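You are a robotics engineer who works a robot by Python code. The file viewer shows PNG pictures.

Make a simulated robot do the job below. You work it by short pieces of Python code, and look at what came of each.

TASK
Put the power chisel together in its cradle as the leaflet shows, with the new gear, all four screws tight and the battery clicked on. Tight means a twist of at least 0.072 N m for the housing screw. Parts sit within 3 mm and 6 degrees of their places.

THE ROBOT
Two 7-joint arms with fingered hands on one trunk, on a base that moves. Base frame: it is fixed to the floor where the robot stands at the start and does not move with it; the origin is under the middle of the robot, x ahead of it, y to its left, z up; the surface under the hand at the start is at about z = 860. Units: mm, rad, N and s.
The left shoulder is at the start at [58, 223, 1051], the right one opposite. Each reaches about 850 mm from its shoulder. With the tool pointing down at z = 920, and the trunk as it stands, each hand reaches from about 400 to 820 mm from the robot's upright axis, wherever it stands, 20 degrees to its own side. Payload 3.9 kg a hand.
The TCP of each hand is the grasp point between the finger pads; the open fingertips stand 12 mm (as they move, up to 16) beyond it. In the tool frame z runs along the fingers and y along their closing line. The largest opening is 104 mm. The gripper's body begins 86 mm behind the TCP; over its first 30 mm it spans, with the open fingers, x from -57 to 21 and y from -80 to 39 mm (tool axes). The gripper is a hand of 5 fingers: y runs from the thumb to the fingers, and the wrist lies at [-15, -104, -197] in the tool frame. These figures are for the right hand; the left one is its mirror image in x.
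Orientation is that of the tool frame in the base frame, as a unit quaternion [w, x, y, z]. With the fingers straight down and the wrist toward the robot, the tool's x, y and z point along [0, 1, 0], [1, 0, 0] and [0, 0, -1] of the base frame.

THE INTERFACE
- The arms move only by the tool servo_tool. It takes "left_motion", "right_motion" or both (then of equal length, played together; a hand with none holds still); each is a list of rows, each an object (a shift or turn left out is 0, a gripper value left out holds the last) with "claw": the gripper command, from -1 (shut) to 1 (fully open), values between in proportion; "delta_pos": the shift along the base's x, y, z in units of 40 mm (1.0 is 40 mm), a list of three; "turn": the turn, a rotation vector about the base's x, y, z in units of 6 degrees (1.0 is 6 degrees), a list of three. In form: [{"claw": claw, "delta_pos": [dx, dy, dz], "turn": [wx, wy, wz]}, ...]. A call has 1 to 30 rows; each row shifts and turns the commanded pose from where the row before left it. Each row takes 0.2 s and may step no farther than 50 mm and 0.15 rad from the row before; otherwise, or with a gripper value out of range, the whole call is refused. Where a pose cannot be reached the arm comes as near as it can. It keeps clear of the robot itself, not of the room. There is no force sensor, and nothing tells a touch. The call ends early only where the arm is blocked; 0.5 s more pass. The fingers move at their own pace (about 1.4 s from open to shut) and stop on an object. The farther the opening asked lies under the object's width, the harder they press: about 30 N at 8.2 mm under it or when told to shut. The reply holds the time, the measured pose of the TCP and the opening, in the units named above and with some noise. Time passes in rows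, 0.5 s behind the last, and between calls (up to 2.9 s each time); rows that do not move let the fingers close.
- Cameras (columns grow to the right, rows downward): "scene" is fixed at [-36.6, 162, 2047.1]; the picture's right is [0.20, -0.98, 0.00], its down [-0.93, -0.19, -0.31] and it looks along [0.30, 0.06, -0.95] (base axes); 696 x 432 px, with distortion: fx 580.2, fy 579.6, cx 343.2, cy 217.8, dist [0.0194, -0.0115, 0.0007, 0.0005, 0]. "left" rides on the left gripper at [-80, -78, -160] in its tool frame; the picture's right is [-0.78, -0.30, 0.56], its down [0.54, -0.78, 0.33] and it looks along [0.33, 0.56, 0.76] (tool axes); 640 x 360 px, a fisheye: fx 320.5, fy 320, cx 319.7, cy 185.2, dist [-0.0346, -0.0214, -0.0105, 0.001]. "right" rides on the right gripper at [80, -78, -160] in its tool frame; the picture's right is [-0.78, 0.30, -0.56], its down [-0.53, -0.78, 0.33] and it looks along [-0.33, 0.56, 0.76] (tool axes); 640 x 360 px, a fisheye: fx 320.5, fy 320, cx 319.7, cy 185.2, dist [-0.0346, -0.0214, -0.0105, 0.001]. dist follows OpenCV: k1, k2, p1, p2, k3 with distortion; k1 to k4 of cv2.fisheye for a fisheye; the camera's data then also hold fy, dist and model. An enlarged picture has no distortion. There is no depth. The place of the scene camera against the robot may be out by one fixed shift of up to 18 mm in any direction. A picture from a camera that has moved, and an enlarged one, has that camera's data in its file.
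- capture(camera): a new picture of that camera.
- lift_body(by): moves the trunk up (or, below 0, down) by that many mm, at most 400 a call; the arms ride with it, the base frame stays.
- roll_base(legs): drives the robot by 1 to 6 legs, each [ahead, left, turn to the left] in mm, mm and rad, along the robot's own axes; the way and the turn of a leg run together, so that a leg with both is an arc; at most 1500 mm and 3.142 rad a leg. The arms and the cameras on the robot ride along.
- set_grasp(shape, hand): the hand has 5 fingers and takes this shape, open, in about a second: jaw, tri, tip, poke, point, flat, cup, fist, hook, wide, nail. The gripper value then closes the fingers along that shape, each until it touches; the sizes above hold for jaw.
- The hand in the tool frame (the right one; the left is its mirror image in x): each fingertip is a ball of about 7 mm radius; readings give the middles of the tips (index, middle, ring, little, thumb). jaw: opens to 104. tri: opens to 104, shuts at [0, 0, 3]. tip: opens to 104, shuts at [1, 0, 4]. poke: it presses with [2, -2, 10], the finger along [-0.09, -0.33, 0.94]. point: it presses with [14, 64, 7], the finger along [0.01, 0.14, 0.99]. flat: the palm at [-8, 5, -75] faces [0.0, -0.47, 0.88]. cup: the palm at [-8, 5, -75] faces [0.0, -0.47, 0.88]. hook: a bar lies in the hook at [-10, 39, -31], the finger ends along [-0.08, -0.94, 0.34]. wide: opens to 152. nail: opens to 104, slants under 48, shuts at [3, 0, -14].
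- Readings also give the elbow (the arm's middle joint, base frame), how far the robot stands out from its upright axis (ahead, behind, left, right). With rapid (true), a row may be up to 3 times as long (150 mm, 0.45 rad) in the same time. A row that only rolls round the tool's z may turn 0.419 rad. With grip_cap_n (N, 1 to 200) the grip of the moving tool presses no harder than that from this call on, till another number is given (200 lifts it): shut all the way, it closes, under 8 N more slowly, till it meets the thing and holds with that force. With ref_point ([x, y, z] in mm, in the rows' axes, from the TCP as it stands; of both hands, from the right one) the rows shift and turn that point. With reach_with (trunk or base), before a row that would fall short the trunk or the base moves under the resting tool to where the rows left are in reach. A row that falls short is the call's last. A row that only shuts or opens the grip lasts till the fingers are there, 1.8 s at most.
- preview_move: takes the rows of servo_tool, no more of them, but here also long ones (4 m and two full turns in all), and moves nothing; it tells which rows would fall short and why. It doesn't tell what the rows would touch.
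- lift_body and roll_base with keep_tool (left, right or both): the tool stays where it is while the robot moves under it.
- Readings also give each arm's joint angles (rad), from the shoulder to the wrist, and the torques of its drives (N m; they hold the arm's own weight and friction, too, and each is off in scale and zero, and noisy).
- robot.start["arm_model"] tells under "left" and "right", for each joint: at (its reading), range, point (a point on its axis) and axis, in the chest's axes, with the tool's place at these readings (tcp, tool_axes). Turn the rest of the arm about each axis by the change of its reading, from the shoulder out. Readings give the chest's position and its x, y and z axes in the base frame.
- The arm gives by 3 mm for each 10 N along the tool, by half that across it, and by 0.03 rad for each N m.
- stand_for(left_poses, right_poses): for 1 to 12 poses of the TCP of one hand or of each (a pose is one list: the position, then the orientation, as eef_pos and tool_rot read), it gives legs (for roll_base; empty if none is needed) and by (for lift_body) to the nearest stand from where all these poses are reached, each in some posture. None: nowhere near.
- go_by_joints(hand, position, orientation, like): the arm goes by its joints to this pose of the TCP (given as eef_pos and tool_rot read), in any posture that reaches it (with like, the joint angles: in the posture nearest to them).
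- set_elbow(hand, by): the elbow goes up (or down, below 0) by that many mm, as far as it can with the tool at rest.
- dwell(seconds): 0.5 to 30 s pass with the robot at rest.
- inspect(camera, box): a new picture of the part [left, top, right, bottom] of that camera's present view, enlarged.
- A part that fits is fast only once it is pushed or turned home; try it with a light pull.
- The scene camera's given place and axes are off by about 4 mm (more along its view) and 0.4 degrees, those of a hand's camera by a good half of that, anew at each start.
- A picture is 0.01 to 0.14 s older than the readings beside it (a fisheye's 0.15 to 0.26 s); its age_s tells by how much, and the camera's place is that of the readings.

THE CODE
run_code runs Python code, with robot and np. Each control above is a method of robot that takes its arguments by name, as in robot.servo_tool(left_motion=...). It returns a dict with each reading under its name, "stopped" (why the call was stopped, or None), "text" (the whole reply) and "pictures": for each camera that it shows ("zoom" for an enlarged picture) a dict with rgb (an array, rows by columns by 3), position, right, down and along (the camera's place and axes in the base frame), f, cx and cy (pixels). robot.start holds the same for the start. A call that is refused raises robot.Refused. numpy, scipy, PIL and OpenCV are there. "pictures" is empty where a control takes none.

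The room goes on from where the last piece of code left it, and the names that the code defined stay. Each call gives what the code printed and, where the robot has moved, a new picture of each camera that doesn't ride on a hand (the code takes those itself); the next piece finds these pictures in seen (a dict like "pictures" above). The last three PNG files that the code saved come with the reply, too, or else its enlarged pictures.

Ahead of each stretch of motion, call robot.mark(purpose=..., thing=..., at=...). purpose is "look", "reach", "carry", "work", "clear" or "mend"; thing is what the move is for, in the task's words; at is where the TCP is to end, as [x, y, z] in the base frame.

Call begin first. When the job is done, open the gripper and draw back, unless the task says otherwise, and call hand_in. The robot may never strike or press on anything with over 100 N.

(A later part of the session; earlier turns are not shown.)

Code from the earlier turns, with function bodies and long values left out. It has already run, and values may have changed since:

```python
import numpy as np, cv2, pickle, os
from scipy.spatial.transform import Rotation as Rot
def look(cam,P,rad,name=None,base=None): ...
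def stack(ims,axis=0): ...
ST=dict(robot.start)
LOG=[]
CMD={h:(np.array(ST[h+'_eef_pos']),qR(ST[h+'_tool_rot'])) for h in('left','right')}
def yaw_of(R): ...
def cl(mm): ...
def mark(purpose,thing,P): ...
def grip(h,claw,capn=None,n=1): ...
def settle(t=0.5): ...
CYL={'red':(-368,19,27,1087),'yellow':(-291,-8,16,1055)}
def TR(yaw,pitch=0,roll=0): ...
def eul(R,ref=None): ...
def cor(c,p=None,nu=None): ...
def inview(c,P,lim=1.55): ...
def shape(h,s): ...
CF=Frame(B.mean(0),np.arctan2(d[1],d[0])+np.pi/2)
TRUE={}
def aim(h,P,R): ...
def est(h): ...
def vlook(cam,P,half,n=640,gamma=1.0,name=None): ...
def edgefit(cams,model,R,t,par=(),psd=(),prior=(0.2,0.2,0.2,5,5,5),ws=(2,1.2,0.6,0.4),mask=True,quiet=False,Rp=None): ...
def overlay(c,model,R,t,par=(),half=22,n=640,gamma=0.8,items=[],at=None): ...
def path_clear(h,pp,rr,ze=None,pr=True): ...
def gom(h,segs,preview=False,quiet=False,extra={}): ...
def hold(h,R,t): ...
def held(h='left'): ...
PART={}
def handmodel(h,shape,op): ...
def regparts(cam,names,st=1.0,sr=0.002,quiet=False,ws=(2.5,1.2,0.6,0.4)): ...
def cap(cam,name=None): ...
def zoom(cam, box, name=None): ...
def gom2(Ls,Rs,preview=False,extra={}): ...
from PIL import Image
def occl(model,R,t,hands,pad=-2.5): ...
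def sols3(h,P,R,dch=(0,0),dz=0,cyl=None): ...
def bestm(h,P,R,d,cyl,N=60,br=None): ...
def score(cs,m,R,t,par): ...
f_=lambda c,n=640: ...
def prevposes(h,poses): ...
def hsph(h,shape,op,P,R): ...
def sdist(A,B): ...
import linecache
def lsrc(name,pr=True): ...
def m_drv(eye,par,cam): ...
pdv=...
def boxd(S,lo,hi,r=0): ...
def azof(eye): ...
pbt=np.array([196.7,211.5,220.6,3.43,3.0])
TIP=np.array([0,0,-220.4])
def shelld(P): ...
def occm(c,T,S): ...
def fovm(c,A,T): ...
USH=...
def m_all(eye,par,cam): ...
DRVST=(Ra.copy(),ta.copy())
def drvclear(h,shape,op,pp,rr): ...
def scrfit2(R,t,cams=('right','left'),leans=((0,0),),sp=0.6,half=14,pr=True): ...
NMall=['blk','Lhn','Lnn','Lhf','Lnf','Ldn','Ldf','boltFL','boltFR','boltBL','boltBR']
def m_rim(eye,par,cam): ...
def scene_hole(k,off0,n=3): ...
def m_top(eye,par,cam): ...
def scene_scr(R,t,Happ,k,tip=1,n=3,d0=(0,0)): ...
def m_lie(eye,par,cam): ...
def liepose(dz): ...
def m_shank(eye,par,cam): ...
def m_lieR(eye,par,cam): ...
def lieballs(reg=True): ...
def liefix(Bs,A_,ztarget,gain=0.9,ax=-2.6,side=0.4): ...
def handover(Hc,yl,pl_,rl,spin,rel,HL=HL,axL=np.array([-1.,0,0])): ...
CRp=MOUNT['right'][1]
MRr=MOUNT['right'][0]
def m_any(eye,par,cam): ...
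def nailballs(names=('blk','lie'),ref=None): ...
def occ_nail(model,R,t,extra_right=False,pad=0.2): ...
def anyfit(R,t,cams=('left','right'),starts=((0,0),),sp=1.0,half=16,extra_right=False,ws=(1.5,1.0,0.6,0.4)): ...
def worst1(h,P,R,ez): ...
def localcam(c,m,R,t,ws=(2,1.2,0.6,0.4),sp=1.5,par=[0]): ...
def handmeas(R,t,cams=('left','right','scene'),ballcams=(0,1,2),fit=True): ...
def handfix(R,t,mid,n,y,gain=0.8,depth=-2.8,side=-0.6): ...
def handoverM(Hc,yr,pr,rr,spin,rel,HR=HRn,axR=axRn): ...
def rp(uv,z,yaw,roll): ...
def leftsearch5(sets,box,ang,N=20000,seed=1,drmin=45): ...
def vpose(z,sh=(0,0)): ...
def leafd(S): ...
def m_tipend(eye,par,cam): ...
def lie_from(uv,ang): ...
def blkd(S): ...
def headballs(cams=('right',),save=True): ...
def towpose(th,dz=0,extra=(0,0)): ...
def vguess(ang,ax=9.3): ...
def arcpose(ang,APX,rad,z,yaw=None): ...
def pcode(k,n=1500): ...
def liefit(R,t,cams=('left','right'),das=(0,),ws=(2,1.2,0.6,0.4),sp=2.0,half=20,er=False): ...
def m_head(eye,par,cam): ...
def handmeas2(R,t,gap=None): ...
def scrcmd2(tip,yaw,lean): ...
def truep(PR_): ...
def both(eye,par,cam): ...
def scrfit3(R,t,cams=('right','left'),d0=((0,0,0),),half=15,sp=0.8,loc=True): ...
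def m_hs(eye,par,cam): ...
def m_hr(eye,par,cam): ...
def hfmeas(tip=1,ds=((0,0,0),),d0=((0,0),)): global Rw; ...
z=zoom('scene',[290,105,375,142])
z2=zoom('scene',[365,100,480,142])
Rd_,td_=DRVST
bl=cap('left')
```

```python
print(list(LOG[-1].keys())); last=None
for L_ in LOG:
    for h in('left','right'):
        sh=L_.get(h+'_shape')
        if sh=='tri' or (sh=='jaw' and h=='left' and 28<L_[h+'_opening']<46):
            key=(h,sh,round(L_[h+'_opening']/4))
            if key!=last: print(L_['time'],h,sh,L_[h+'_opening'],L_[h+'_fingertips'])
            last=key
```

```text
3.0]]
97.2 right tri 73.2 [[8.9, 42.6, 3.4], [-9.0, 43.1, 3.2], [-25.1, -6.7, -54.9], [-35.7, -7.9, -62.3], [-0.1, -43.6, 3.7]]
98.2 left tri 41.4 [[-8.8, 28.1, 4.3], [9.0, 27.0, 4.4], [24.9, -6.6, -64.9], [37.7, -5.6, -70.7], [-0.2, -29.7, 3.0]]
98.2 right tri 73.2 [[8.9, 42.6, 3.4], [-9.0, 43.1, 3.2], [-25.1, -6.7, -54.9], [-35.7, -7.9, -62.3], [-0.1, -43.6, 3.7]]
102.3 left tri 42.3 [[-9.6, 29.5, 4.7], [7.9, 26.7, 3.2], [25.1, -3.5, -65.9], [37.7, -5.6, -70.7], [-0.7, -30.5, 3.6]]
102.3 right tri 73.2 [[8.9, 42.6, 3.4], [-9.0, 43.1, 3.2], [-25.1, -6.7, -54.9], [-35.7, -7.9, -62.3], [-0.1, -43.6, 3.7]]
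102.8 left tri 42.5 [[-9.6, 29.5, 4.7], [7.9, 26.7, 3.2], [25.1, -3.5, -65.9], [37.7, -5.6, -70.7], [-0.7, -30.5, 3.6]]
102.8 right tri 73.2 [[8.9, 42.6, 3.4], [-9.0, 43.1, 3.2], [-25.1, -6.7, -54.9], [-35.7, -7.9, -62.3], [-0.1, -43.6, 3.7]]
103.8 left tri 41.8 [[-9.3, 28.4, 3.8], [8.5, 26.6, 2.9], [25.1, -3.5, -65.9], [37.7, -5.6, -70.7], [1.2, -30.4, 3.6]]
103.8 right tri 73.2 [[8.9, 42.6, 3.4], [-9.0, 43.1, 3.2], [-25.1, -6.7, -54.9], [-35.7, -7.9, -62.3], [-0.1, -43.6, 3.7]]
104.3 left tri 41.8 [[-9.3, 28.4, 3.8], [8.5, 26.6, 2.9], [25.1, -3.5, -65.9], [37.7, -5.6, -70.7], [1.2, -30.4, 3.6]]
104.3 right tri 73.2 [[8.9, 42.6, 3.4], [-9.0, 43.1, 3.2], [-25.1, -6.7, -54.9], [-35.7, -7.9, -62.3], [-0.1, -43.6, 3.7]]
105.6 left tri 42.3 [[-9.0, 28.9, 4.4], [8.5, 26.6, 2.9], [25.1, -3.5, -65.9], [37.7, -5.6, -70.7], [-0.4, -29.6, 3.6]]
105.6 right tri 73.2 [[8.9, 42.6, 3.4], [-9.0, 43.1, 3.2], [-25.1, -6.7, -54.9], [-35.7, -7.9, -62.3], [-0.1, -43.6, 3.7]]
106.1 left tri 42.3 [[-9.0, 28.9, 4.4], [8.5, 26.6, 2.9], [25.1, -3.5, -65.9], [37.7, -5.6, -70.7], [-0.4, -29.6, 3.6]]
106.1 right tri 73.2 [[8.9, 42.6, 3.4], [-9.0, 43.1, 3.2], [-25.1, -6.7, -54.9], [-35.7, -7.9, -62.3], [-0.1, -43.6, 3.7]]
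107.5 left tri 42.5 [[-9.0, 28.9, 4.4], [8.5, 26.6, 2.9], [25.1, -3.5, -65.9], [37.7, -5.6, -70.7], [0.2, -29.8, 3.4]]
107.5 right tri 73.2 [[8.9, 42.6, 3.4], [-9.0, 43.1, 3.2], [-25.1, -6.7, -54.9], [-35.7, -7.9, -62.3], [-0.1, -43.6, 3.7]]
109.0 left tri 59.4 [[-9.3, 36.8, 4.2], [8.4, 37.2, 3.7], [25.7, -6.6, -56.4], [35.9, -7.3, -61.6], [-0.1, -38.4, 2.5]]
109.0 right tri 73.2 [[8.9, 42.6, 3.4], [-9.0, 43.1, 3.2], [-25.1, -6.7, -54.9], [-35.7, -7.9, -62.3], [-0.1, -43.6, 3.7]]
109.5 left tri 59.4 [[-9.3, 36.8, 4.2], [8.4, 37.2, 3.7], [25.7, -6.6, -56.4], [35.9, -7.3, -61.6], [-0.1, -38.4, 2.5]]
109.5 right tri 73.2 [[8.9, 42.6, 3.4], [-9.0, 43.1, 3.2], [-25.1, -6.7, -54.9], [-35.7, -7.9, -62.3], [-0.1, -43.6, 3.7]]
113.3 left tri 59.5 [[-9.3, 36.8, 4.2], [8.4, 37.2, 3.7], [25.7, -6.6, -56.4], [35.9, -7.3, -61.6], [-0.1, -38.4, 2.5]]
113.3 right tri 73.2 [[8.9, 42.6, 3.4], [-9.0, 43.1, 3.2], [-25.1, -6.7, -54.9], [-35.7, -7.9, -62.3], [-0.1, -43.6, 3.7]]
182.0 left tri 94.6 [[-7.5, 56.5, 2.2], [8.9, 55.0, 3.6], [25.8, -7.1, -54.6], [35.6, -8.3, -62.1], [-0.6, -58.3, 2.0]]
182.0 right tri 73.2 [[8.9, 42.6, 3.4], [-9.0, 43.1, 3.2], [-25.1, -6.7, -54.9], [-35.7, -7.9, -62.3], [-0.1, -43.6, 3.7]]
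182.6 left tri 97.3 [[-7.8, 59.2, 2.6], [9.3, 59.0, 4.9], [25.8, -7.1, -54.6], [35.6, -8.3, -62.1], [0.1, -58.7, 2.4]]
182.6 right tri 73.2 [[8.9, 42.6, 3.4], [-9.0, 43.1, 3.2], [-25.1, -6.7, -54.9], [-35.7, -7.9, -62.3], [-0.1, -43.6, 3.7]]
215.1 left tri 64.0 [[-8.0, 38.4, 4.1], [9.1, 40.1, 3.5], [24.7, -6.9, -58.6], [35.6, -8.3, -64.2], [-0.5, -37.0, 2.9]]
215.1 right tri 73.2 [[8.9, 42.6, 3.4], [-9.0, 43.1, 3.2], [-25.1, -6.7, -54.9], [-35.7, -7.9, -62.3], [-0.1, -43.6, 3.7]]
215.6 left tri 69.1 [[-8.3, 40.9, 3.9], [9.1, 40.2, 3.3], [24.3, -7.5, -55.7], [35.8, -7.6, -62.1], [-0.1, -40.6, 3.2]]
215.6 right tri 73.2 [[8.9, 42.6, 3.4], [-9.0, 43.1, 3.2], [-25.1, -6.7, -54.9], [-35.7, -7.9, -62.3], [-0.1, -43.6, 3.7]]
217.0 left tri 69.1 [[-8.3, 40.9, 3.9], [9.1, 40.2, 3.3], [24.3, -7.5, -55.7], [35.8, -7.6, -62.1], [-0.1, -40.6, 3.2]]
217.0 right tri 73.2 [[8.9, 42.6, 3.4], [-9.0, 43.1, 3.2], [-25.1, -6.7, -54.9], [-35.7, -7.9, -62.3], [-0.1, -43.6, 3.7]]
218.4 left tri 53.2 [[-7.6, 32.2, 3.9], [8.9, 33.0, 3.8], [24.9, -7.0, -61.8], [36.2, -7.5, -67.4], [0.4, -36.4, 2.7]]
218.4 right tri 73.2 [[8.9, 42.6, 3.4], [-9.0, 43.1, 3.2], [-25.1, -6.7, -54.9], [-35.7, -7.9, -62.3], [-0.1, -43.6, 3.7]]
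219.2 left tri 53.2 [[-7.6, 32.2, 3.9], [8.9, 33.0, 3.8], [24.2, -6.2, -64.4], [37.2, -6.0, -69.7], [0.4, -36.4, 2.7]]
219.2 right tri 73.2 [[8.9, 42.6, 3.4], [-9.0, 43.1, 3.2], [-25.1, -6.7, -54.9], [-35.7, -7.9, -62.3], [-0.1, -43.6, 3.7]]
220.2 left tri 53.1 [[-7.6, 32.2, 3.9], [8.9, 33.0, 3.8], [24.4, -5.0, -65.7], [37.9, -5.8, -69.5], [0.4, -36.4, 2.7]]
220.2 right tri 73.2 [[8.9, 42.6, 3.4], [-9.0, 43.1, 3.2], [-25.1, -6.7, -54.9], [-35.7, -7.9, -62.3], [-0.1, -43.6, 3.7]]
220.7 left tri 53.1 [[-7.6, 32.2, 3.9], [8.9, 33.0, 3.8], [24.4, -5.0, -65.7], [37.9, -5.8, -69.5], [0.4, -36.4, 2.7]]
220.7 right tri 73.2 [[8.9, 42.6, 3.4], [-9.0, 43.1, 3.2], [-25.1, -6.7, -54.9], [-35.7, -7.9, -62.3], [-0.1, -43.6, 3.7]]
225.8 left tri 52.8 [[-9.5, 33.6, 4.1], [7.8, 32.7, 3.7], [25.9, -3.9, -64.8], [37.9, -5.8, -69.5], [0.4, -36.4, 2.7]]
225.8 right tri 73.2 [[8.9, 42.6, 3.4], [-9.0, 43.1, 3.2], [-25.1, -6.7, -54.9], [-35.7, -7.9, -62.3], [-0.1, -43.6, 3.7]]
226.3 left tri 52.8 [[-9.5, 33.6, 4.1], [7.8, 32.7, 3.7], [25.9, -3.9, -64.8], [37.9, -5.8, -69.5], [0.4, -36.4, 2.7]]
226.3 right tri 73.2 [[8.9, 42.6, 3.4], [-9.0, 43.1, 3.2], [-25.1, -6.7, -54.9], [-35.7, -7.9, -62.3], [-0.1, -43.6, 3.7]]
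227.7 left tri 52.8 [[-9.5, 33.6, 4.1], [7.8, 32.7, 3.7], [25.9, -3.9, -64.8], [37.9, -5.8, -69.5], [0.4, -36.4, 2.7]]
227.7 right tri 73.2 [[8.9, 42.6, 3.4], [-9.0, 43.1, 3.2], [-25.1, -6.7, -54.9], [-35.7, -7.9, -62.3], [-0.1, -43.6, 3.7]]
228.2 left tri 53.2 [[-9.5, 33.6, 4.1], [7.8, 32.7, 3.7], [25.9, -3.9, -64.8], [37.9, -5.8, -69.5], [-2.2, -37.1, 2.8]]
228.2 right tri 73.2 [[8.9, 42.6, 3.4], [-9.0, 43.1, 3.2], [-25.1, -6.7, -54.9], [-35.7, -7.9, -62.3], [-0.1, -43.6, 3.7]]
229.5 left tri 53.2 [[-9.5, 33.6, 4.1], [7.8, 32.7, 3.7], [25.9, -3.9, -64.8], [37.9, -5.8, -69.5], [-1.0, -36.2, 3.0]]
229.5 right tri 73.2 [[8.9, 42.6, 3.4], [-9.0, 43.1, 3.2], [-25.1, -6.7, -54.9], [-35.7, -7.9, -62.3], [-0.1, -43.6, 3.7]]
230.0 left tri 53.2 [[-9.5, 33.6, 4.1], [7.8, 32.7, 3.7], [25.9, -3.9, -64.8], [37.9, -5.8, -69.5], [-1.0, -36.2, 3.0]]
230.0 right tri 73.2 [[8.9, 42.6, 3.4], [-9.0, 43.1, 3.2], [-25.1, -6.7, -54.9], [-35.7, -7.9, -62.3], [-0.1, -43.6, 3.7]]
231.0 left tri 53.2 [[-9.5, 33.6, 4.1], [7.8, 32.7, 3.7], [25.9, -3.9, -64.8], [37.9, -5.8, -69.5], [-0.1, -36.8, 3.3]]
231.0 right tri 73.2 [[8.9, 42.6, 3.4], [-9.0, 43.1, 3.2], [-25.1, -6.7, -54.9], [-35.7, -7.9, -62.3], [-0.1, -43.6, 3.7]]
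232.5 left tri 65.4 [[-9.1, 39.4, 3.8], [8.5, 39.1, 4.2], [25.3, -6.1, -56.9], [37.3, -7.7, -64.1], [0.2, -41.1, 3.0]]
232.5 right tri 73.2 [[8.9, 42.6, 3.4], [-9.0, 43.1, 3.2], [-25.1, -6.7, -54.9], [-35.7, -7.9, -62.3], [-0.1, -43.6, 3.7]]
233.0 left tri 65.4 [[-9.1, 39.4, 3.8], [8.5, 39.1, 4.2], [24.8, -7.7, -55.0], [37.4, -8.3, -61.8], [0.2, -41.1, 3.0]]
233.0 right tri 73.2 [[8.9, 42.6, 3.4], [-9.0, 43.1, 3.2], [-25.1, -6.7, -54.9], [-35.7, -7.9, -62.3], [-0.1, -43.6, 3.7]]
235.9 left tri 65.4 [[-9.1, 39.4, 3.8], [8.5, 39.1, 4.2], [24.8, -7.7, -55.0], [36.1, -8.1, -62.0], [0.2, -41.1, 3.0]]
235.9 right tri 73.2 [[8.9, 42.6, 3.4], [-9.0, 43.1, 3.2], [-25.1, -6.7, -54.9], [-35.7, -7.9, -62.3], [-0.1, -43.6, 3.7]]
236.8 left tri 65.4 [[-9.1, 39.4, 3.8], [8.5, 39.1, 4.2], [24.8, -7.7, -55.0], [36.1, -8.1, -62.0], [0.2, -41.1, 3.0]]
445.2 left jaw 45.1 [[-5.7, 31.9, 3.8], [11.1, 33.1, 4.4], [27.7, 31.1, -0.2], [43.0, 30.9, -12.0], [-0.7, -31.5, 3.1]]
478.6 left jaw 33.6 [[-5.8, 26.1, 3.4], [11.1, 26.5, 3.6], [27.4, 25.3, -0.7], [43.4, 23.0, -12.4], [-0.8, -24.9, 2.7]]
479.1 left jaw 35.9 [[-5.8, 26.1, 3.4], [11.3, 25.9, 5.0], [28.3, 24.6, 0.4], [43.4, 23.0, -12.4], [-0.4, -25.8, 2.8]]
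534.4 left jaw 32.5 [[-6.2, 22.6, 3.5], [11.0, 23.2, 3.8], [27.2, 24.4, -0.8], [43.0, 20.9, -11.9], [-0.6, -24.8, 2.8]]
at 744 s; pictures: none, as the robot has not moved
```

```python
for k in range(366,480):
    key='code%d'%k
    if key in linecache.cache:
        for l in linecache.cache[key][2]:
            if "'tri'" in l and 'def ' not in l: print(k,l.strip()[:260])
_=lsrc('boxd')
for sh in('tri','jaw'):
  S,idx=handmodel('left',sh,41)
  for ax in(-4,-2,0,2.5,6,10.5):
    print(sh,ax,[ (top,round(float(np.where(S[:,2]<-22,boxd(S,[ax-20.7,-20.7,top],[ax+20.7,20.7,top+108],5.5),99).min()),1)) for top in(-22,-26,-30,-36,-44,-50)])
last=None
for L_ in LOG:
    if 440<L_['time']<545 and L_['left_shape']=='jaw':
        key=str(L_['left_fingertips'])
        if key!=last: print(L_['time'],L_['left_opening'],L_['left_fingertips'])
        last=key
```

```text
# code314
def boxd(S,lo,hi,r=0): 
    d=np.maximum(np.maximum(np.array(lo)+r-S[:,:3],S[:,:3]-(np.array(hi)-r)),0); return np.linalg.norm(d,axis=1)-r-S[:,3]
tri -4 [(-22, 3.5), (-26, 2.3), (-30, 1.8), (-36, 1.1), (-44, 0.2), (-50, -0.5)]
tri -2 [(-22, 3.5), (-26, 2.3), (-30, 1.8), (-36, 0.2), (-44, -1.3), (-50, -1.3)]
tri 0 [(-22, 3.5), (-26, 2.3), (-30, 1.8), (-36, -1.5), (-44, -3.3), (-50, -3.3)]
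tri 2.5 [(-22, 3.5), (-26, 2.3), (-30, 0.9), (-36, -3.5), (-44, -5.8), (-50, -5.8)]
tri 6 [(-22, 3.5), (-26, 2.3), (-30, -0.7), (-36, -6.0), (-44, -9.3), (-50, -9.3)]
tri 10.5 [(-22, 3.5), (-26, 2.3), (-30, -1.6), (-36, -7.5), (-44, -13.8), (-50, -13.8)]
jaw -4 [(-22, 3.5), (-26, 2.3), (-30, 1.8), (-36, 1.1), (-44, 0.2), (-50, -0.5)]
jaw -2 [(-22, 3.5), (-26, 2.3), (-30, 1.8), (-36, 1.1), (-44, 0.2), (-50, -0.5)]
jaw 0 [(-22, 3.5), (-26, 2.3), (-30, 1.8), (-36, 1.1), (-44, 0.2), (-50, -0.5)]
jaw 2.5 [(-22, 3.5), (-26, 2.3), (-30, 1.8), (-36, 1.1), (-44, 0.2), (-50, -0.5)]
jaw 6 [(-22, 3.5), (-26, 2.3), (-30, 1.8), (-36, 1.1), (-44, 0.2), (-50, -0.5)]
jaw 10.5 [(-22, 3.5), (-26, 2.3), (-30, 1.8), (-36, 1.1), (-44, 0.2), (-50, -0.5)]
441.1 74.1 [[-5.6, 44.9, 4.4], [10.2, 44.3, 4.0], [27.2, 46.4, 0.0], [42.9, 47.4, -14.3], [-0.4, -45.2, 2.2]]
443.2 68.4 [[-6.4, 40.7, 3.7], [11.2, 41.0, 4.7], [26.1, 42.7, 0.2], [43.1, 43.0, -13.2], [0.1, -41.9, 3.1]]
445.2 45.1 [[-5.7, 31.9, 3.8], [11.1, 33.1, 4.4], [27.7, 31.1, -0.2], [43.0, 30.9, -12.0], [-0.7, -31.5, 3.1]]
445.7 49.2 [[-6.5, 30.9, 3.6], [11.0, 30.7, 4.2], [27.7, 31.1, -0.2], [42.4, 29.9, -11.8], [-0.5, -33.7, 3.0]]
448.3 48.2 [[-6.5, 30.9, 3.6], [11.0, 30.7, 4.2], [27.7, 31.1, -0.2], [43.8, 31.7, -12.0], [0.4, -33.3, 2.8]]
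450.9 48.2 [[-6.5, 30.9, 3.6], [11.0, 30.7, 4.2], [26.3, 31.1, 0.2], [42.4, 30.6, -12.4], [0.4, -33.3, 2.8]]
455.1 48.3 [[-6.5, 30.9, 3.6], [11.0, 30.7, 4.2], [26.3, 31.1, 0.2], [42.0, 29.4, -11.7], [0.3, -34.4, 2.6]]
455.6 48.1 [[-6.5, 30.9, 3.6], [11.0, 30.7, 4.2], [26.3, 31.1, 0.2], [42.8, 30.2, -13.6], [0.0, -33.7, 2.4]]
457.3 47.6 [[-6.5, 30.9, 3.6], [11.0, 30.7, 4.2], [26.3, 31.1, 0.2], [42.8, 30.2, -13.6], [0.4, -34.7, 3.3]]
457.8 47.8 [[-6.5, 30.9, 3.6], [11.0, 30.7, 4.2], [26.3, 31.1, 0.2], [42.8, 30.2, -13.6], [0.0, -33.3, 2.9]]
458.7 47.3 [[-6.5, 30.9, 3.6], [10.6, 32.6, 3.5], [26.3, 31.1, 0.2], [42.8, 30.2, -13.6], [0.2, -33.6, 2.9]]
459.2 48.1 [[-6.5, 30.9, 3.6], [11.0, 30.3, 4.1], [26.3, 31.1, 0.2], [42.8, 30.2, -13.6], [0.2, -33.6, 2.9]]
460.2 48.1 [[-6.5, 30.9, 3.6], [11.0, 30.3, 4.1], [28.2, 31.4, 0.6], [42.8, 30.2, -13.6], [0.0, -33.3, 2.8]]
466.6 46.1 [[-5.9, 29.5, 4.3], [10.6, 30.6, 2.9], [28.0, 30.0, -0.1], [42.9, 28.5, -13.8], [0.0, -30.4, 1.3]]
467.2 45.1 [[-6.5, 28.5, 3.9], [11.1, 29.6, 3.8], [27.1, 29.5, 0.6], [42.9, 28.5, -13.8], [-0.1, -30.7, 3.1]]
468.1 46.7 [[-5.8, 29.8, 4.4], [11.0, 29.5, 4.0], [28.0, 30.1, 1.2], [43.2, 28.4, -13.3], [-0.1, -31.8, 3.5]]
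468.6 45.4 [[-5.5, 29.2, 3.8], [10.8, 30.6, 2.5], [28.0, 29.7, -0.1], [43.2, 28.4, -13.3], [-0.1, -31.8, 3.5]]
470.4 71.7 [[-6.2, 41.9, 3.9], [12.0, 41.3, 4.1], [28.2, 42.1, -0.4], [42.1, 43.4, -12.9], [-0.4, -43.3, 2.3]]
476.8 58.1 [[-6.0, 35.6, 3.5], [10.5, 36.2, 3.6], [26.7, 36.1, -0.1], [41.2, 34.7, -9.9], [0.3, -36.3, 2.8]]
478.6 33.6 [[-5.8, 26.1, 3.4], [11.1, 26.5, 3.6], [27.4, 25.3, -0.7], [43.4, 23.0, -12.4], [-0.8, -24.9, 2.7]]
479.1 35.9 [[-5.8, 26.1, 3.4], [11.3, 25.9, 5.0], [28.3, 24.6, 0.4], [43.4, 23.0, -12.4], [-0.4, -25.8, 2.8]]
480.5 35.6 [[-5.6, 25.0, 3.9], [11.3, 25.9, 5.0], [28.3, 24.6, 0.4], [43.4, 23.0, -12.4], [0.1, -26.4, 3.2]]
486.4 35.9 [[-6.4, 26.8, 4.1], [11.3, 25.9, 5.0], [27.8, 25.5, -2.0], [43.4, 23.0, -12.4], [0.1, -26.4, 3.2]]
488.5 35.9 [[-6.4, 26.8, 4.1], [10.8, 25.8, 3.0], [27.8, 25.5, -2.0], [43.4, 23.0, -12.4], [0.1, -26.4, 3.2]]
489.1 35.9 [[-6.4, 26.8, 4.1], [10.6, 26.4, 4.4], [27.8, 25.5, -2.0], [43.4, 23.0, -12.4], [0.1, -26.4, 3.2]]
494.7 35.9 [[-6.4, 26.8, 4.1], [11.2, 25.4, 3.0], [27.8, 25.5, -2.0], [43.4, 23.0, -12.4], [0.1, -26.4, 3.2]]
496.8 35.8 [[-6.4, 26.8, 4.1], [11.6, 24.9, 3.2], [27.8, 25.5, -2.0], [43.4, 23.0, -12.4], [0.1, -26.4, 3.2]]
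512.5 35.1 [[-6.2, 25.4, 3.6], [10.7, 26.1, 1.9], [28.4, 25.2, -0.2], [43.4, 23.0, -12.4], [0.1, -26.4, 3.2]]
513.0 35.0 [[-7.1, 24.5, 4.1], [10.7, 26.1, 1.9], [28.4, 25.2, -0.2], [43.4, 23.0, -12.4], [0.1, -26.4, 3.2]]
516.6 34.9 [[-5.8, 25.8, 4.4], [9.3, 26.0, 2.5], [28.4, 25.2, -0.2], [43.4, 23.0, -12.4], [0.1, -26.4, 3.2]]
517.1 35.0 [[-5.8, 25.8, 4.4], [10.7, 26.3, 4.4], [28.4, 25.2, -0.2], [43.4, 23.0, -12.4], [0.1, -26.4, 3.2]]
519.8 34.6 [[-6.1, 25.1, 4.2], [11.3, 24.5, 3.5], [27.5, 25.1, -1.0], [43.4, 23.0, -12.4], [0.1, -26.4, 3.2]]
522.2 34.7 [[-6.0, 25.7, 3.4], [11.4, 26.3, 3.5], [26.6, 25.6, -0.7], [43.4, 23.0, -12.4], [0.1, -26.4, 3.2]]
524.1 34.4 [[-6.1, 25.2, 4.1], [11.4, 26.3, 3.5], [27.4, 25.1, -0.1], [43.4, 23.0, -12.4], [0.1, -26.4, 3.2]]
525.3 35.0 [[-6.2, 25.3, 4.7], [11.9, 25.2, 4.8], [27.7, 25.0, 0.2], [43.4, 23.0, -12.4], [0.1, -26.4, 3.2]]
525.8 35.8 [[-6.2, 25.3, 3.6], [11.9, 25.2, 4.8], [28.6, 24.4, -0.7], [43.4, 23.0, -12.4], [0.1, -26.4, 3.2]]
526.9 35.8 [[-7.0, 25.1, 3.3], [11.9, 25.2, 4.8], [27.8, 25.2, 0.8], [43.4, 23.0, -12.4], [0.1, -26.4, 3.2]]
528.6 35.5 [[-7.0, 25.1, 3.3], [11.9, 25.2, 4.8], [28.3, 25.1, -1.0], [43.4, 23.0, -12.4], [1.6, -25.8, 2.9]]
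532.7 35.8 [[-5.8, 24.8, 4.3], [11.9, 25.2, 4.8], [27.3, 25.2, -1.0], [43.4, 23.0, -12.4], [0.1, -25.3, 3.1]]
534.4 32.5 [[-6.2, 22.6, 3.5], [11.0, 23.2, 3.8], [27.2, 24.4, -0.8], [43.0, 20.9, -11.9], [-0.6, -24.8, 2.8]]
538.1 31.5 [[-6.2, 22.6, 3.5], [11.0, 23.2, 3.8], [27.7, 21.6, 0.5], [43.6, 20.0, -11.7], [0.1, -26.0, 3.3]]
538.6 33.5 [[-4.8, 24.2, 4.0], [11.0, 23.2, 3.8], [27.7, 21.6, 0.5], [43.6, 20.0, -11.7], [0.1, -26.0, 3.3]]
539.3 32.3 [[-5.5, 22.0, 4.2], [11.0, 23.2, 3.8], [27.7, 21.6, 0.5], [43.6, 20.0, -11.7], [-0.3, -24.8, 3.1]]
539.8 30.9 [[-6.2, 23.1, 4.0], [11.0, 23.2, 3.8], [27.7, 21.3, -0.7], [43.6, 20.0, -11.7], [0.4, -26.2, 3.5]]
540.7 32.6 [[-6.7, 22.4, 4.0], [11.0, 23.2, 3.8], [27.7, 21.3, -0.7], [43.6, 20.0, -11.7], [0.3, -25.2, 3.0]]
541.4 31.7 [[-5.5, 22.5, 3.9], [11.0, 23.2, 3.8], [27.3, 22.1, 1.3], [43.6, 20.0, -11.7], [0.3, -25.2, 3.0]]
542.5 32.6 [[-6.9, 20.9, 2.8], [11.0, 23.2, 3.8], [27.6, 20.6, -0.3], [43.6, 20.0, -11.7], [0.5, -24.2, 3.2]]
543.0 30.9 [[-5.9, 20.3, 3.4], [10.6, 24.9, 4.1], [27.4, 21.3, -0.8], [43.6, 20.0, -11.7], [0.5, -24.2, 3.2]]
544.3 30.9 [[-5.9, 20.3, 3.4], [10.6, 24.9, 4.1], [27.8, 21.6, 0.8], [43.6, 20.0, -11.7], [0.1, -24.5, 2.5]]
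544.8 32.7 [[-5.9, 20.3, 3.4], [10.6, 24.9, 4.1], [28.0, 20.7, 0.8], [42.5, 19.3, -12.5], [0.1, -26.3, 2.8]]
at 744 s; pictures: none, as the robot has not moved
```

```python
DT=np.array([-0.5,-0.3,-27.0])  # driver's top in the left tool frame
def drvpose(tip,yaw): R=TR(yaw,0,0); return np.asarray(tip)+[0,0,220.4]-R@DT,R
CY2={'yellow':CYL['yellow']}
for k in('hf','hn','nf','nn'):
    for yaw in(-20,-35,-50,-65):
        P,R=drvpose(USH[k]+[0,0,4],yaw); print(k,yaw,sols3('left',P,R,cyl=CY2))
P,R=drvpose(DRVST[1]-[0,0,220.4],-20.75); print(CF.l(P),sols3('left',P,R,cyl=CY2)); print(sols3('left',P+[0,0,80],R,cyl=CY2))
```

```text
hf -20 m 0.38 clr 160 elbow [-412.  -92. 1234.] q [ 1.5  0.6 -1.3  2.1 -2.1  1.5 -2. ]
hf -35 m 0.41 clr 97 elbow [-399. -103. 1150.] q [ 1.2  0.5 -1.   2.1 -2.1  1.6 -2.5]
hf -50 m 0.47 clr 91 elbow [-399. -109. 1135.] q [ 1.1  0.5 -0.9  2.   1.1 -1.5  0.4]
hf -65 m 0.55 clr 104 elbow [-410. -109. 1151.] q [ 1.2  0.6 -0.9  2.   1.3 -1.4  0.1]
hn -20 m 0.17 clr 98 elbow [-390.  -92. 1168.] q [ 1.3  0.5 -1.1  2.3 -2.2  1.8 -2. ]
hn -35 m 0.19 clr 71 elbow [-381. -109. 1113.] q [ 1.   0.5 -0.8  2.3 -2.2  1.8 -2.4]
hn -50 m 0.24 clr 71 elbow [-380. -120. 1093.] q [ 1.   0.5 -0.7  2.3 -2.1  1.8 -2.7]
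hn -65 m 0.31 clr 74 elbow [-386. -123. 1094.] q [ 1.   0.5 -0.7  2.2  1.2 -1.7  0.2]
nf -20 m 0.40 clr 189 elbow [-222.  -49. 1297.] q [ 1.7 -0.  -1.6  1.7  1.1 -1.4  1.4]
nf -35 m 0.46 clr 175 elbow [-244.  -47. 1288.] q [ 1.7  0.1 -1.5  1.7  1.1 -1.3  1.1]
nf -50 m 0.51 clr 179 elbow [-261.  -48. 1294.] q [ 1.7  0.1 -1.6  1.7  1.2 -1.1  0.8]
nf -65 m 0.54 clr 173 elbow [-269.  -48. 1288.] q [ 1.7  0.1 -1.6  1.6  1.4 -1.   0.4]
nn -20 m 0.37 clr 198 elbow [-214.  -51. 1305.] q [ 1.7 -0.  -1.6  1.8  1.1 -1.5  1.6]
nn -35 m 0.45 clr 195 elbow [-239.  -50. 1307.] q [ 1.7  0.  -1.6  1.9  1.1 -1.3  1.3]
nn -50 m 0.51 clr 178 elbow [-260.  -48. 1293.] q [ 1.7  0.1 -1.5  1.9  1.2 -1.2  1. ]
nn -65 m 0.55 clr 182 elbow [-273.  -50. 1297.] q [ 1.7  0.1 -1.6  1.8  1.3 -1.   0.6]
[-370.94   22.26 1059.78] m 0.43 clr 71 elbow [-523. -311. 1411.] q [-0.3  2.1 -0.1  2.1  1.7 -0.4  0.2]
m 0.47 clr 128 elbow [-547. -344. 1370.] q [-0.1  1.9  0.1  2.   1.8 -0.8  0.2]
at 744 s; pictures: none, as the robot has not moved
```

```python
YD=-65
PG,RG=drvpose(DRVST[1]-[0,0,220.4],-20.75)
poses=[(PG+[0,0,60],RG),(PG,RG),(PG+[0,0,85],RG),drvpose(CF.w([-230,65,950]),-40),drvpose(USH['hf']+[0,0,45],YD),drvpose(USH['hf'],YD),drvpose(USH['hf']+[0,0,45],YD),drvpose(USH['hn']+[0,0,45],YD),drvpose(USH['hn'],YD),drvpose(USH['hn']+[0,0,45],YD),drvpose(USH['nn']+[0,0,45],YD),drvpose(USH['nn'],YD),drvpose(USH['nn']+[0,0,45],YD),drvpose(USH['nf']+[0,0,45],YD),drvpose(USH['nf'],YD),drvpose(USH['nf']+[0,0,45],YD),drvpose(CF.w([-230,65,950]),-40),(PG+[0,0,85],RG),(PG,RG)]
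prevposes('left',poses)
def ldrv(P,R):
    S=hsph('left','tri',41,P,R); top=P+R@DT
    return np.r_[S,[np.r_[top-[0,0,z],27] for z in(20,40,60,80,90)],[np.r_[top-[0,0,z],22] for z in(115,122)],[np.r_[top-[0,0,z],4] for z in range(135,200,6)]]
def rightsearch(keys,box,ang,N=30000,seed=0,dmin=45,w=1.0):
    rng_=np.random.default_rng(seed); cand=[]; T=np.array([USH[k]+[0,0,z] for k in keys for z in(1.5,8,20)]); Pn,Rn=CMD['right']; RE=handmodel('right','tip',14)[0]
    LS=np.concatenate([ldrv(*drvpose(USH[k]+[0,0,z],YD))[::2] for k in keys for z in(0,45)])
    for i in range(N):
        P=CF.w([rng_.uniform(*b) for b in box]); yw,pt,rl=[rng_.uniform(*b) for b in ang]; R=TR(yw,pt,rl); cp=P+R@CRp
        if fovm(cp,R@MRr,T).min()<4: continue
        S=np.c_[P+RE[:,:3]@R.T,RE[:,3]]
        if (S[:,2]-S[:,3]).min()<915 or occm(cp,T,S).min()<8: continue
        sd_=min(shelld(USH[k]+[0,0,2]+np.arange(6,120,4)[:,None]*(cp-USH[k])/np.linalg.norm(cp-USH[k])).min() for k in keys)
        if sd_<3.5: continue
        dr=sdist(S[::2],LS)
        if dr<dmin or (shelld(S[:,:3])-S[:,3]).min()<30 or leafd(S)<40: continue
        d=np.mean([np.linalg.norm(cp-USH[k]) for k in keys]); el=np.degrees(np.arcsin((cp[2]-905)/d))
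        cand.append((w*(0.5*np.linalg.norm(P-Pn)+80*Rot.from_matrix(R@Rn.T).magnitude())+d+3*el,P,R,(yw,pt,rl),round(sd_,1),round(dr),round(d),round(el)))
    cand.sort(key=lambda x:x[0]); out=[]
    for x in cand[:60]:
        m_,q=bestm('right',x[1],x[2],(0,0,0),CYL,N=25)
        if m_>0.35: out.append(x); print('%.0f'%x[0],CF.l(x[1]).round(0),CF.l(x[1]+x[2]@CRp).round(0),np.round(x[3]),x[4:],'%.2f'%m_)
        if len(out)>5: break
    return out
oh=rightsearch(('hf','hn'),((-20,160),(-40,160),(925,1050)),((40,130),(-45,30),(-50,30)))
```

```text
left hand would fall short: row 12, 15 (row 12: the arm would meet the other arm; short by 24.0 mm and 0.0 rad; another posture of the arm reaches the last pose; with reach_with the robot looks for a place from which the rows are in reach)
left fingertips at the last pose, as now bent (base frame): [[203.0, 641.0, 1073.0], [187.0, 656.0, 1106.0], [188.0, 674.0, 1114.0], [189.0, 685.0, 1121.0], [173.0, 648.0, 1074.0]]
469 [ 16.  94. 935.] [  96.   17. 1095.] [77. -6.  8.] (np.float64(4.7), 59, 257, 48) 0.84
471 [ 25. 110. 929.] [  92.   23. 1091.] [76. -3.  4.] (np.float64(4.0), 71, 251, 48) 0.82
472 [ -9. 131. 934.] [  43.   30. 1092.] [79.  3. -3.] (np.float64(4.0), 55, 225, 56) 0.71
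478 [  5.  94. 957.] [ 131.    2. 1075.] [ 73. -27.  10.] (np.float64(4.1), 59, 265, 40) 0.92
479 [  0.  91. 941.] [  68.   15. 1107.] [72. -3. 10.] (np.float64(5.8), 47, 249, 54) 0.78
480 [ 24. 116. 948.] [  99.   -2. 1084.] [77. -8. -7.] (np.float64(4.9), 62, 249, 46) 0.91
at 744 s; pictures: scene
```

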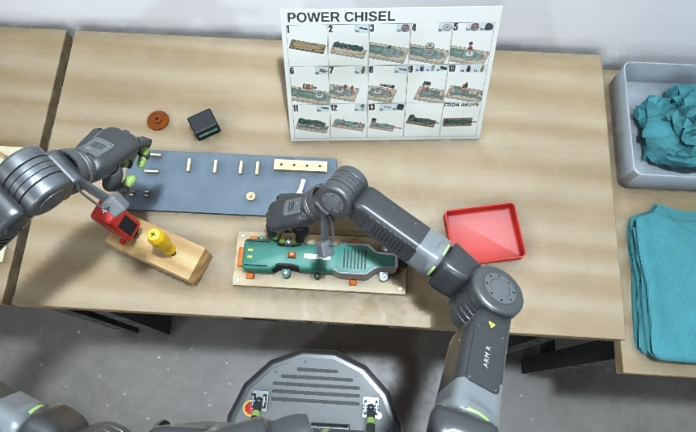

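```python
TRUE['left']=(CF.R@np.array([-1.5,-1.5,-0.8]),TRUE['left'][1]); regparts('left',['blk','boltFL','boltBL','Lhn'])
PO1,RO1=oh[3][1]+CF.R@[5,3,0],oh[3][2]
Pq,Rq=CMD['right']; Rs=[([(Pq+CF.R@[0,1.5,16],Rq),(Pq+CF.R@[8,16,36],Rq),(PO1,RO1)],dict(vmax=20))]
Pc,Rc=aim('left',PG,RG); Ls=[([(Pc+CF.R@[12,10,62],Rc),(Pc+[0,0,35],Rc),(Pc,Rc)],dict(vmax=20,claw=cl(60)))]
(pl,rl_),(pr_,rr_)=gom2(Ls,Rs,preview=True); print(CF.l(pl).round(0)); drvclear('left','tri',60,pl,rl_); print([round(float((shelld(S[:,:3])-S[:,3]).min())) for S in(hsph('right','tip',14,p,r) for p,r in zip(pr_,rr_))])
ol=path_clear('left',pl,rl_)
```

```text
left true [-302.51   74.18 1139.57] yaw -21.03 true-cmd [-2.51 -0.82 -0.43] blk 260/260 boltFL 50/50 boltBL 50/50 Lhn 23/99
9 rows: every row is in reach
[[-300.   75. 1140.]
 [-308.   70. 1140.]
 [-322.   59. 1138.]
 [-337.   48. 1134.]
 [-351.   38. 1127.]
 [-362.   29. 1115.]
 [-368.   23. 1099.]
 [-368.   23. 1081.]
 [-368.   23. 1067.]
 [-368.   23. 1060.]]
red,yellow [(51, 81), (47, 80), (41, 80), (36, 80), (29, 81), (18, 80), (9, 71), (6, 64), (6, 61), (2, 60)]
[0, 2, 16, 29, 38, 47, 56, 58, 59, 59]
clr [86. 84. 80. 72. 60. 46. 29. 11. -2. -8.] 
margin [0.54 0.53 0.51 0.49 0.47 0.45 0.43 0.43 0.42 0.42] 
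elbow z [1279. 1277. 1274. 1270. 1265. 1261. 1258. 1256. 1254. 1253.] 
q end [ 1.64  1.51 -1.62  2.09  1.42 -0.96  0.27]
at 744 s; pictures: scene, 6712_zoom.png, 6713_zoom.png, 6714_zoom.png
```

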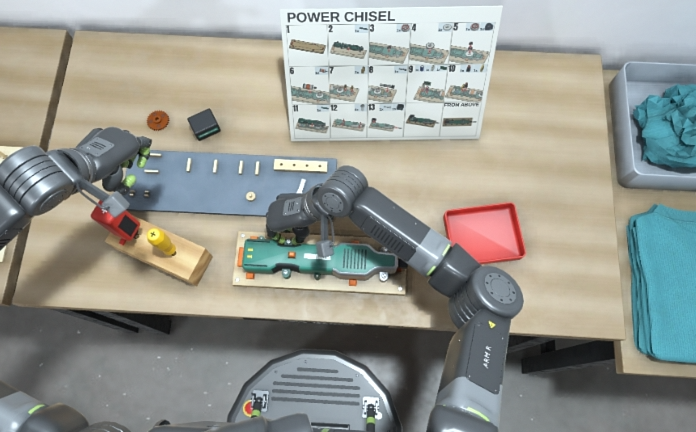

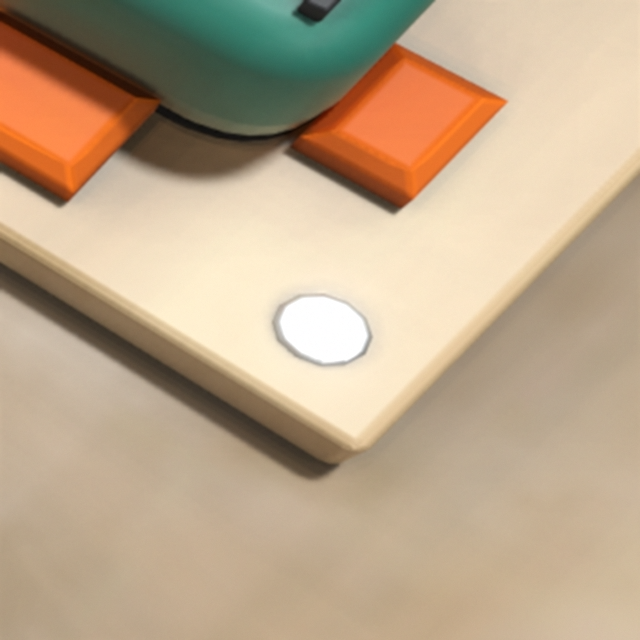

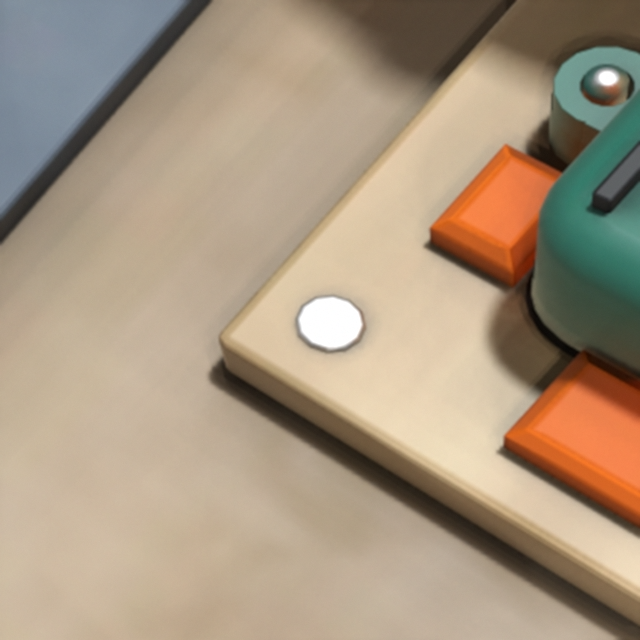

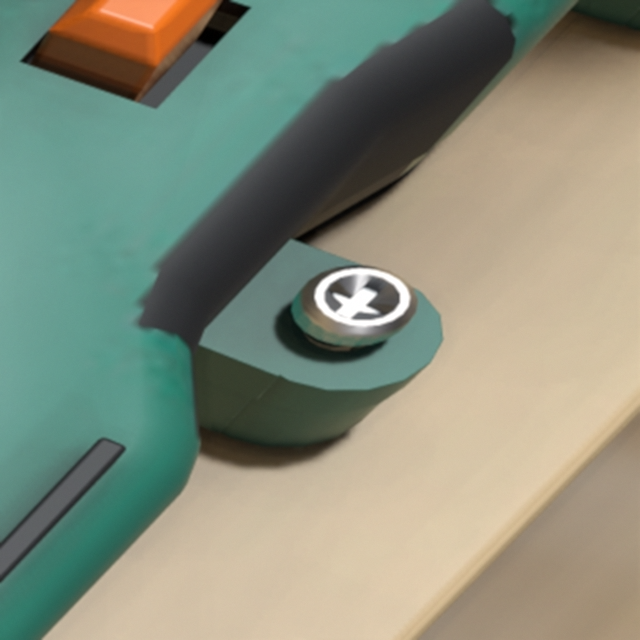

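```python
mark('reach','powered driver',PG); shape('left','tri'); print(CF.l(np.array(ST['left_eef_pos'])),ST['left_fingertips'])
Ls=[([(Pc+CF.R@[12,10,62],Rc),(Pc+[0,0,35],Rc),(Pc+[0,0,2],Rc)],dict(vmax=20,claw=cl(60)))]
gom2(Ls,Rs); settle()
regparts('right',['Lhn','Lhf','Ldn','Ldf','boltFL','boltBL']); bl=cap('left'); print([k for k in NMall if inview(cor(bl),PART[k][1],1.9)]); regparts('left',['blk','boltFL','boltBL'])
Rd_,td_=DRVST; cL=cor(look('left',td_-[0,0,50],62)); m=occl(m_drv,Rd_,td_,['left'],pad=1)
Ra,ta,_=edgefit([cL],m,Rd_,td_,pdv,psd=[.005]*12,prior=(.01,.01,.02,2,2,2),ws=(2.5,1.5,0.8,0.4))
pe_,Re_=est('left'); print('top in tool',Re_.T@(ta-pe_),'axis at fingers',Re_.T@(ta+Ra@[0,0,-30]-pe_),eul(Ra),yaw_of(Re_))
stack([overlay(cL,m,Ra,ta,pdv,half=60,n=800,at=ta-[0,0,50]),f_(cap('right'),500)],1).save('a.png')
```

```text
[-303.02   72.72 1139.1 ] [[-8.7, 57.3, 3.2], [9.2, 53.9, 4.5], [25.2, -7.6, -55.5], [35.6, -7.6, -61.7], [-0.4, -58.1, 2.3]]
left t 747.2 uvz [-373.2    20.63 1062.6 ] yaw -21.05 err [-4.78 -2.46  0.39] [ 0.08 -0.14 -0.33] open 60.8 tri stopped None
   q [ 1.61  1.52 -1.58  2.1   1.43 -0.96  0.26] tau [ 7.91  0.21  5.97  0.09 -0.21  0.58 -0.02] elbow [-571. -339. 1253.]
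   tips [[-8.1, 37.9, 3.9], [8.9, 37.2, 4.3], [25.2, -7.6, -55.5], [35.6, -7.6, -61.7], [-0.6, -37.8, 3.3]]
right t 747.2 uvz [ 10.42  98.84 957.  ] yaw 72.86 err [ 0.19  1.55 -0.42] [ 0.06  0.12 -0.04] open 13.9 tip stopped None
   q [ 0.78  0.56 -0.85  1.48  1.81 -0.96 -0.89] tau [14.14  3.24  6.03  3.93  0.65  0.47  0.11] elbow [ 364. -162. 1058.]
   tips [[-0.1, 13.8, 4.6], [-8.6, -3.5, -47.3], [-25.0, -7.1, -55.0], [-34.9, -7.9, -63.3], [-0.7, -15.8, 3.6]]
  right true [ 11.27  98.59 956.49] yaw 72.91 true-cmd [ 1.03  1.31 -0.93] Lhn 60/101 Lhf 70/105 Ldn 23/29 Ldf 24/24 boltFL 35/41 boltBL 43/50
['blk', 'Lhn', 'Lnn', 'Lhf', 'Lnf', 'Ldn', 'Ldf', 'boltFL', 'boltBL', 'boltBR']
  left true [-371.02   21.01 1062.25] yaw -21.01 true-cmd [-2.6  -2.08  0.04] blk 260/260 boltFL 50/50 boltBL 50/50
fit [-370.59   21.77 1087.34] ypr [-20.75  -0.84  -0.42] par [ 20.71  20.79   5.51 107.69  12.99  29.4   93.75   5.5    1.2    0.44  14.75   3.51] sd [0.11 0.08 0.11] [0.1  0.34 0.38 0.   0.   0.   0.   0.   0.   0.   0.   0.   0.   0.01 0.01] inliers ['232/268']
top in tool [ -0.12   0.91 -25.08] axis at fingers [-0.57  0.64  4.91] [-20.75  -0.84  -0.42] -21.01348187538396
at 748 s; pictures: scene, a.png
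```

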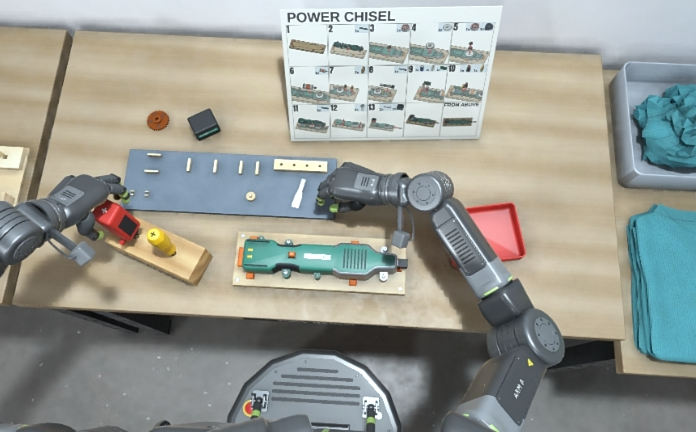

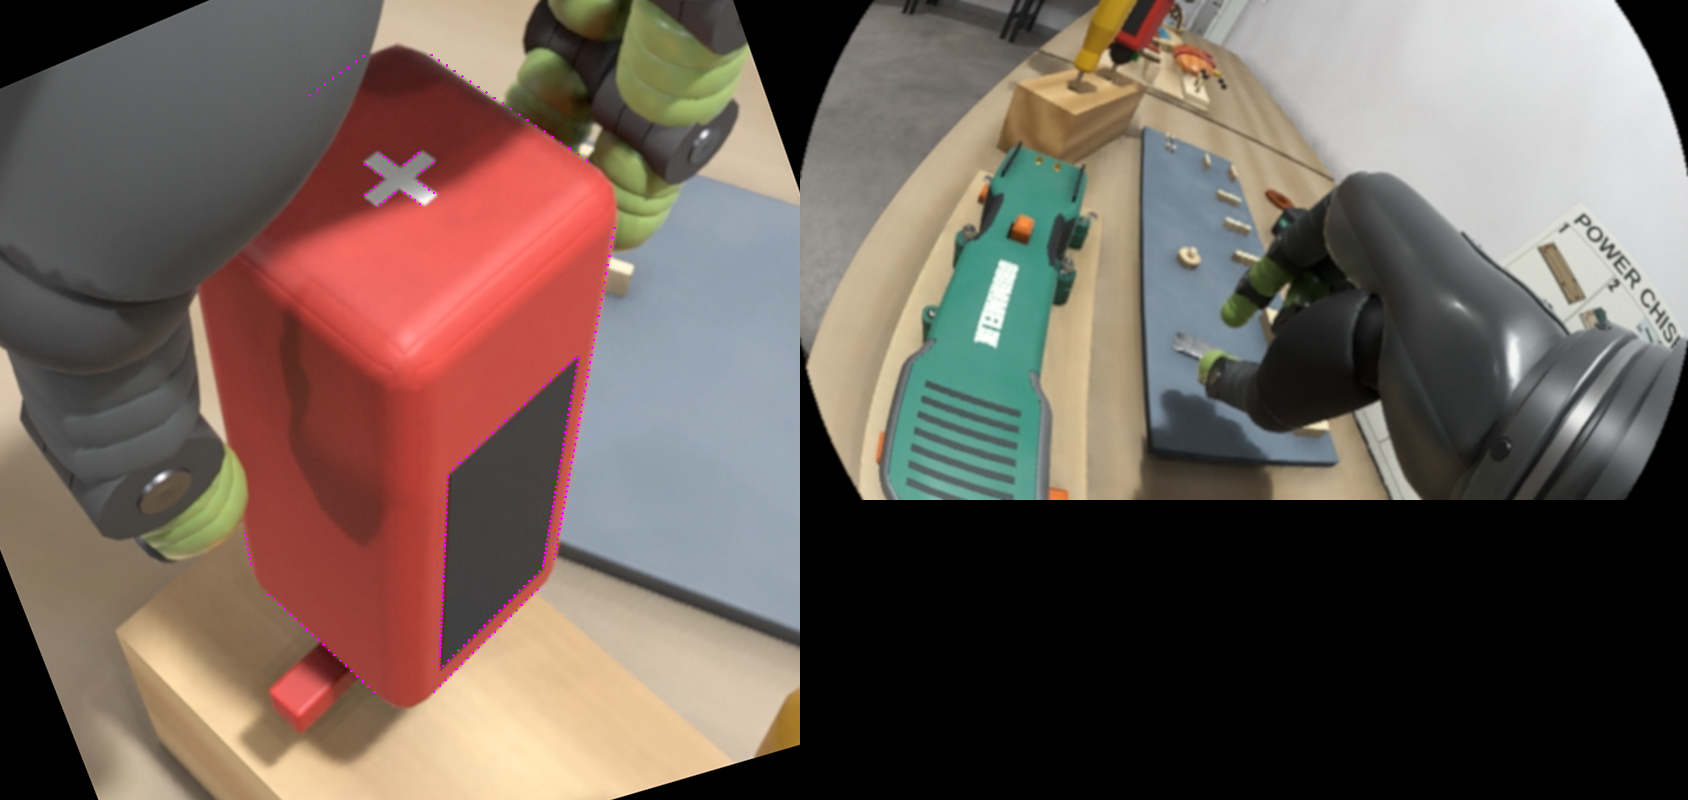

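```python
DRVST=(Ra.copy(),ta.copy()); PGc=CMD['left']
grip('left',cl(31),200); settle()
regparts('left',['blk','boltFL','boltBL'])
def drvmeas(R,t,cams=('left',),names=None,save=True,half=62):
    cs=[cor(look(c,t+R@[0,0,-50 if c=='left' else -110],half if c=='left' else 120)) for c in cams]; m=occl(m_all if len(cams)>1 else m_drv,R,t,['left'],pad=2); par=np.r_[pdv,pbt] if len(cams)>1 else pdv
    Ra,ta,_=edgefit(cs,m,R,t,par,psd=[.005]*len(par),prior=(.02,.02,.03,2,2,2),ws=(2.5,1.5,0.8,0.4),quiet=True)
    pe_,Re_=est('left'); print('   t %.1f top in tool'%ST['time'],Re_.T@(ta-pe_),'tip in tool',Re_.T@(ta+Ra@TIP-pe_),'ypr',eul(Ra),'tip',CF.l(ta+Ra@TIP),'score %.0f'%score(cs,m,Ra,ta,par),ST['left_opening'])
    if save: stack([overlay(c,m,Ra,ta,par,half=60 if c['cam']=='left' else 115,n=800,at=ta+Ra@[0,0,-50 if c['cam']=='left' else -110]) for c in cs],1).save('a.png')
    return Ra,ta
Ra,ta=drvmeas(*DRVST); print(ST['left_fingertips'])
```

```text
left t 749.0 uvz [-373.33   20.44 1062.1 ] yaw -21.05 err [-4.9  -2.64 -0.11] [ 0.08 -0.14 -0.33] open 32.8 tri stopped None
   q [ 1.61  1.52 -1.58  2.1   1.43 -0.96  0.26] tau [ 8.33 -0.69  5.93 -0.1  -0.18  0.62  0.  ] elbow [-571. -339. 1253.]
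   tips [[-8.3, 26.2, 4.1], [8.9, 25.1, 3.3], [25.1, -6.5, -61.6], [36.4, -6.5, -66.6], [0.0, -25.1, 2.3]]
  left true [-371.18   21.03 1061.99] yaw -20.99 true-cmd [-2.76 -2.05 -0.22] blk 260/260 boltFL 50/50 boltBL 50/50
   t 749.5 top in tool [ -0.28  -0.21 -24.95] tip in tool [ -3.74  -1.19 195.42] ypr [-20.79  -0.9   -0.17] tip [-368.01   18.88  866.57] score 242 36.4
[[-8.5, 25.2, 4.1], [8.9, 25.1, 3.3], [25.0, -5.9, -63.9], [35.5, -6.3, -70.2], [0.1, -27.2, 2.9]]
at 750 s; pictures: scene, a.png
```

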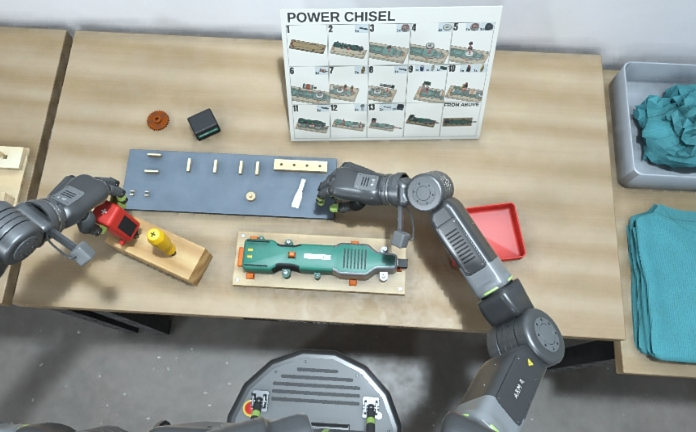

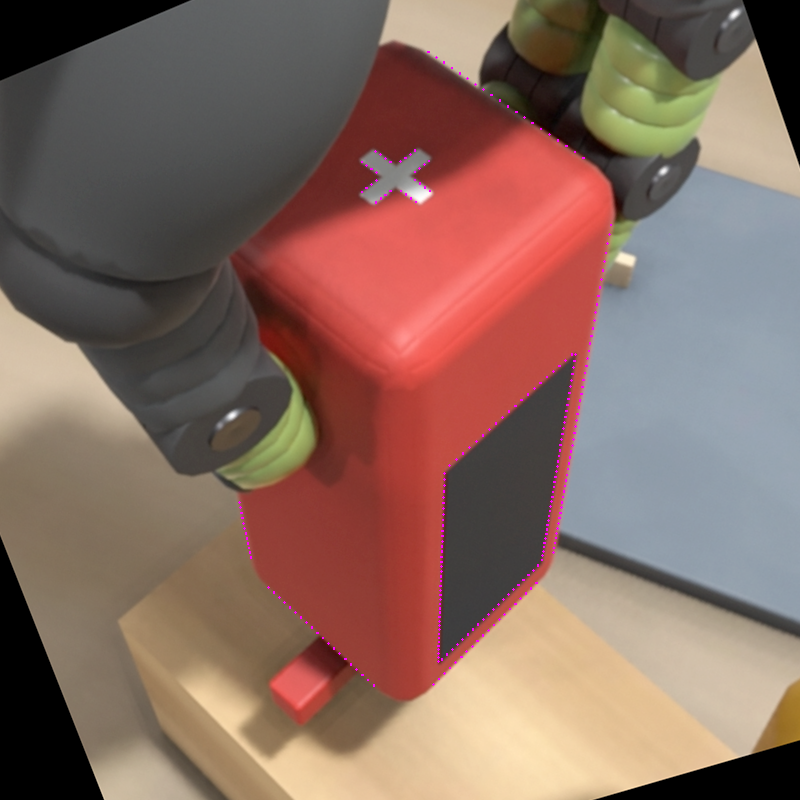

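```python
hold('left',Ra,ta); Pq,Rq=CMD['left']; mark('carry','powered driver',Pq+[0,0,85])
gom('left',[([(Pq+[0,0,25]+CF.R@[-0.2,0.2,0],Rq)],dict(n=4))]); settle()
regparts('left',['blk','boltFL','boltBL']); Ra,ta=drvmeas(*held('left'))
```

```text
left t 750.8 uvz [-370.06   19.98 1087.8 ] yaw -21.05 err [-1.44 -3.31  0.59] [ 0.08 -0.14 -0.33] open 35.1 tri stopped None
   q [ 1.65  1.51 -1.53  2.1   1.48 -1.04  0.25] tau [ 9.17 -0.65  6.83 -0.27 -0.19  0.93  0.07] elbow [-572. -337. 1253.]
   tips [[-8.6, 25.5, 4.0], [8.9, 25.1, 3.3], [25.1, -5.3, -64.6], [36.9, -5.0, -70.4], [0.0, -26.5, 3.2]]
  left true [-370.72   21.64 1087.43] yaw -21.02 true-cmd [-2.1  -1.64  0.22] blk 260/260 boltFL 50/50 boltBL 50/50
   t 751.4 top in tool [ -0.22  -0.46 -24.45] tip in tool [ -3.45  -1.69 195.92] ypr [-20.77  -0.88  -0.26] tip [-367.92   18.97  891.51] score 252 35.1
at 751 s; pictures: scene, a.png
```

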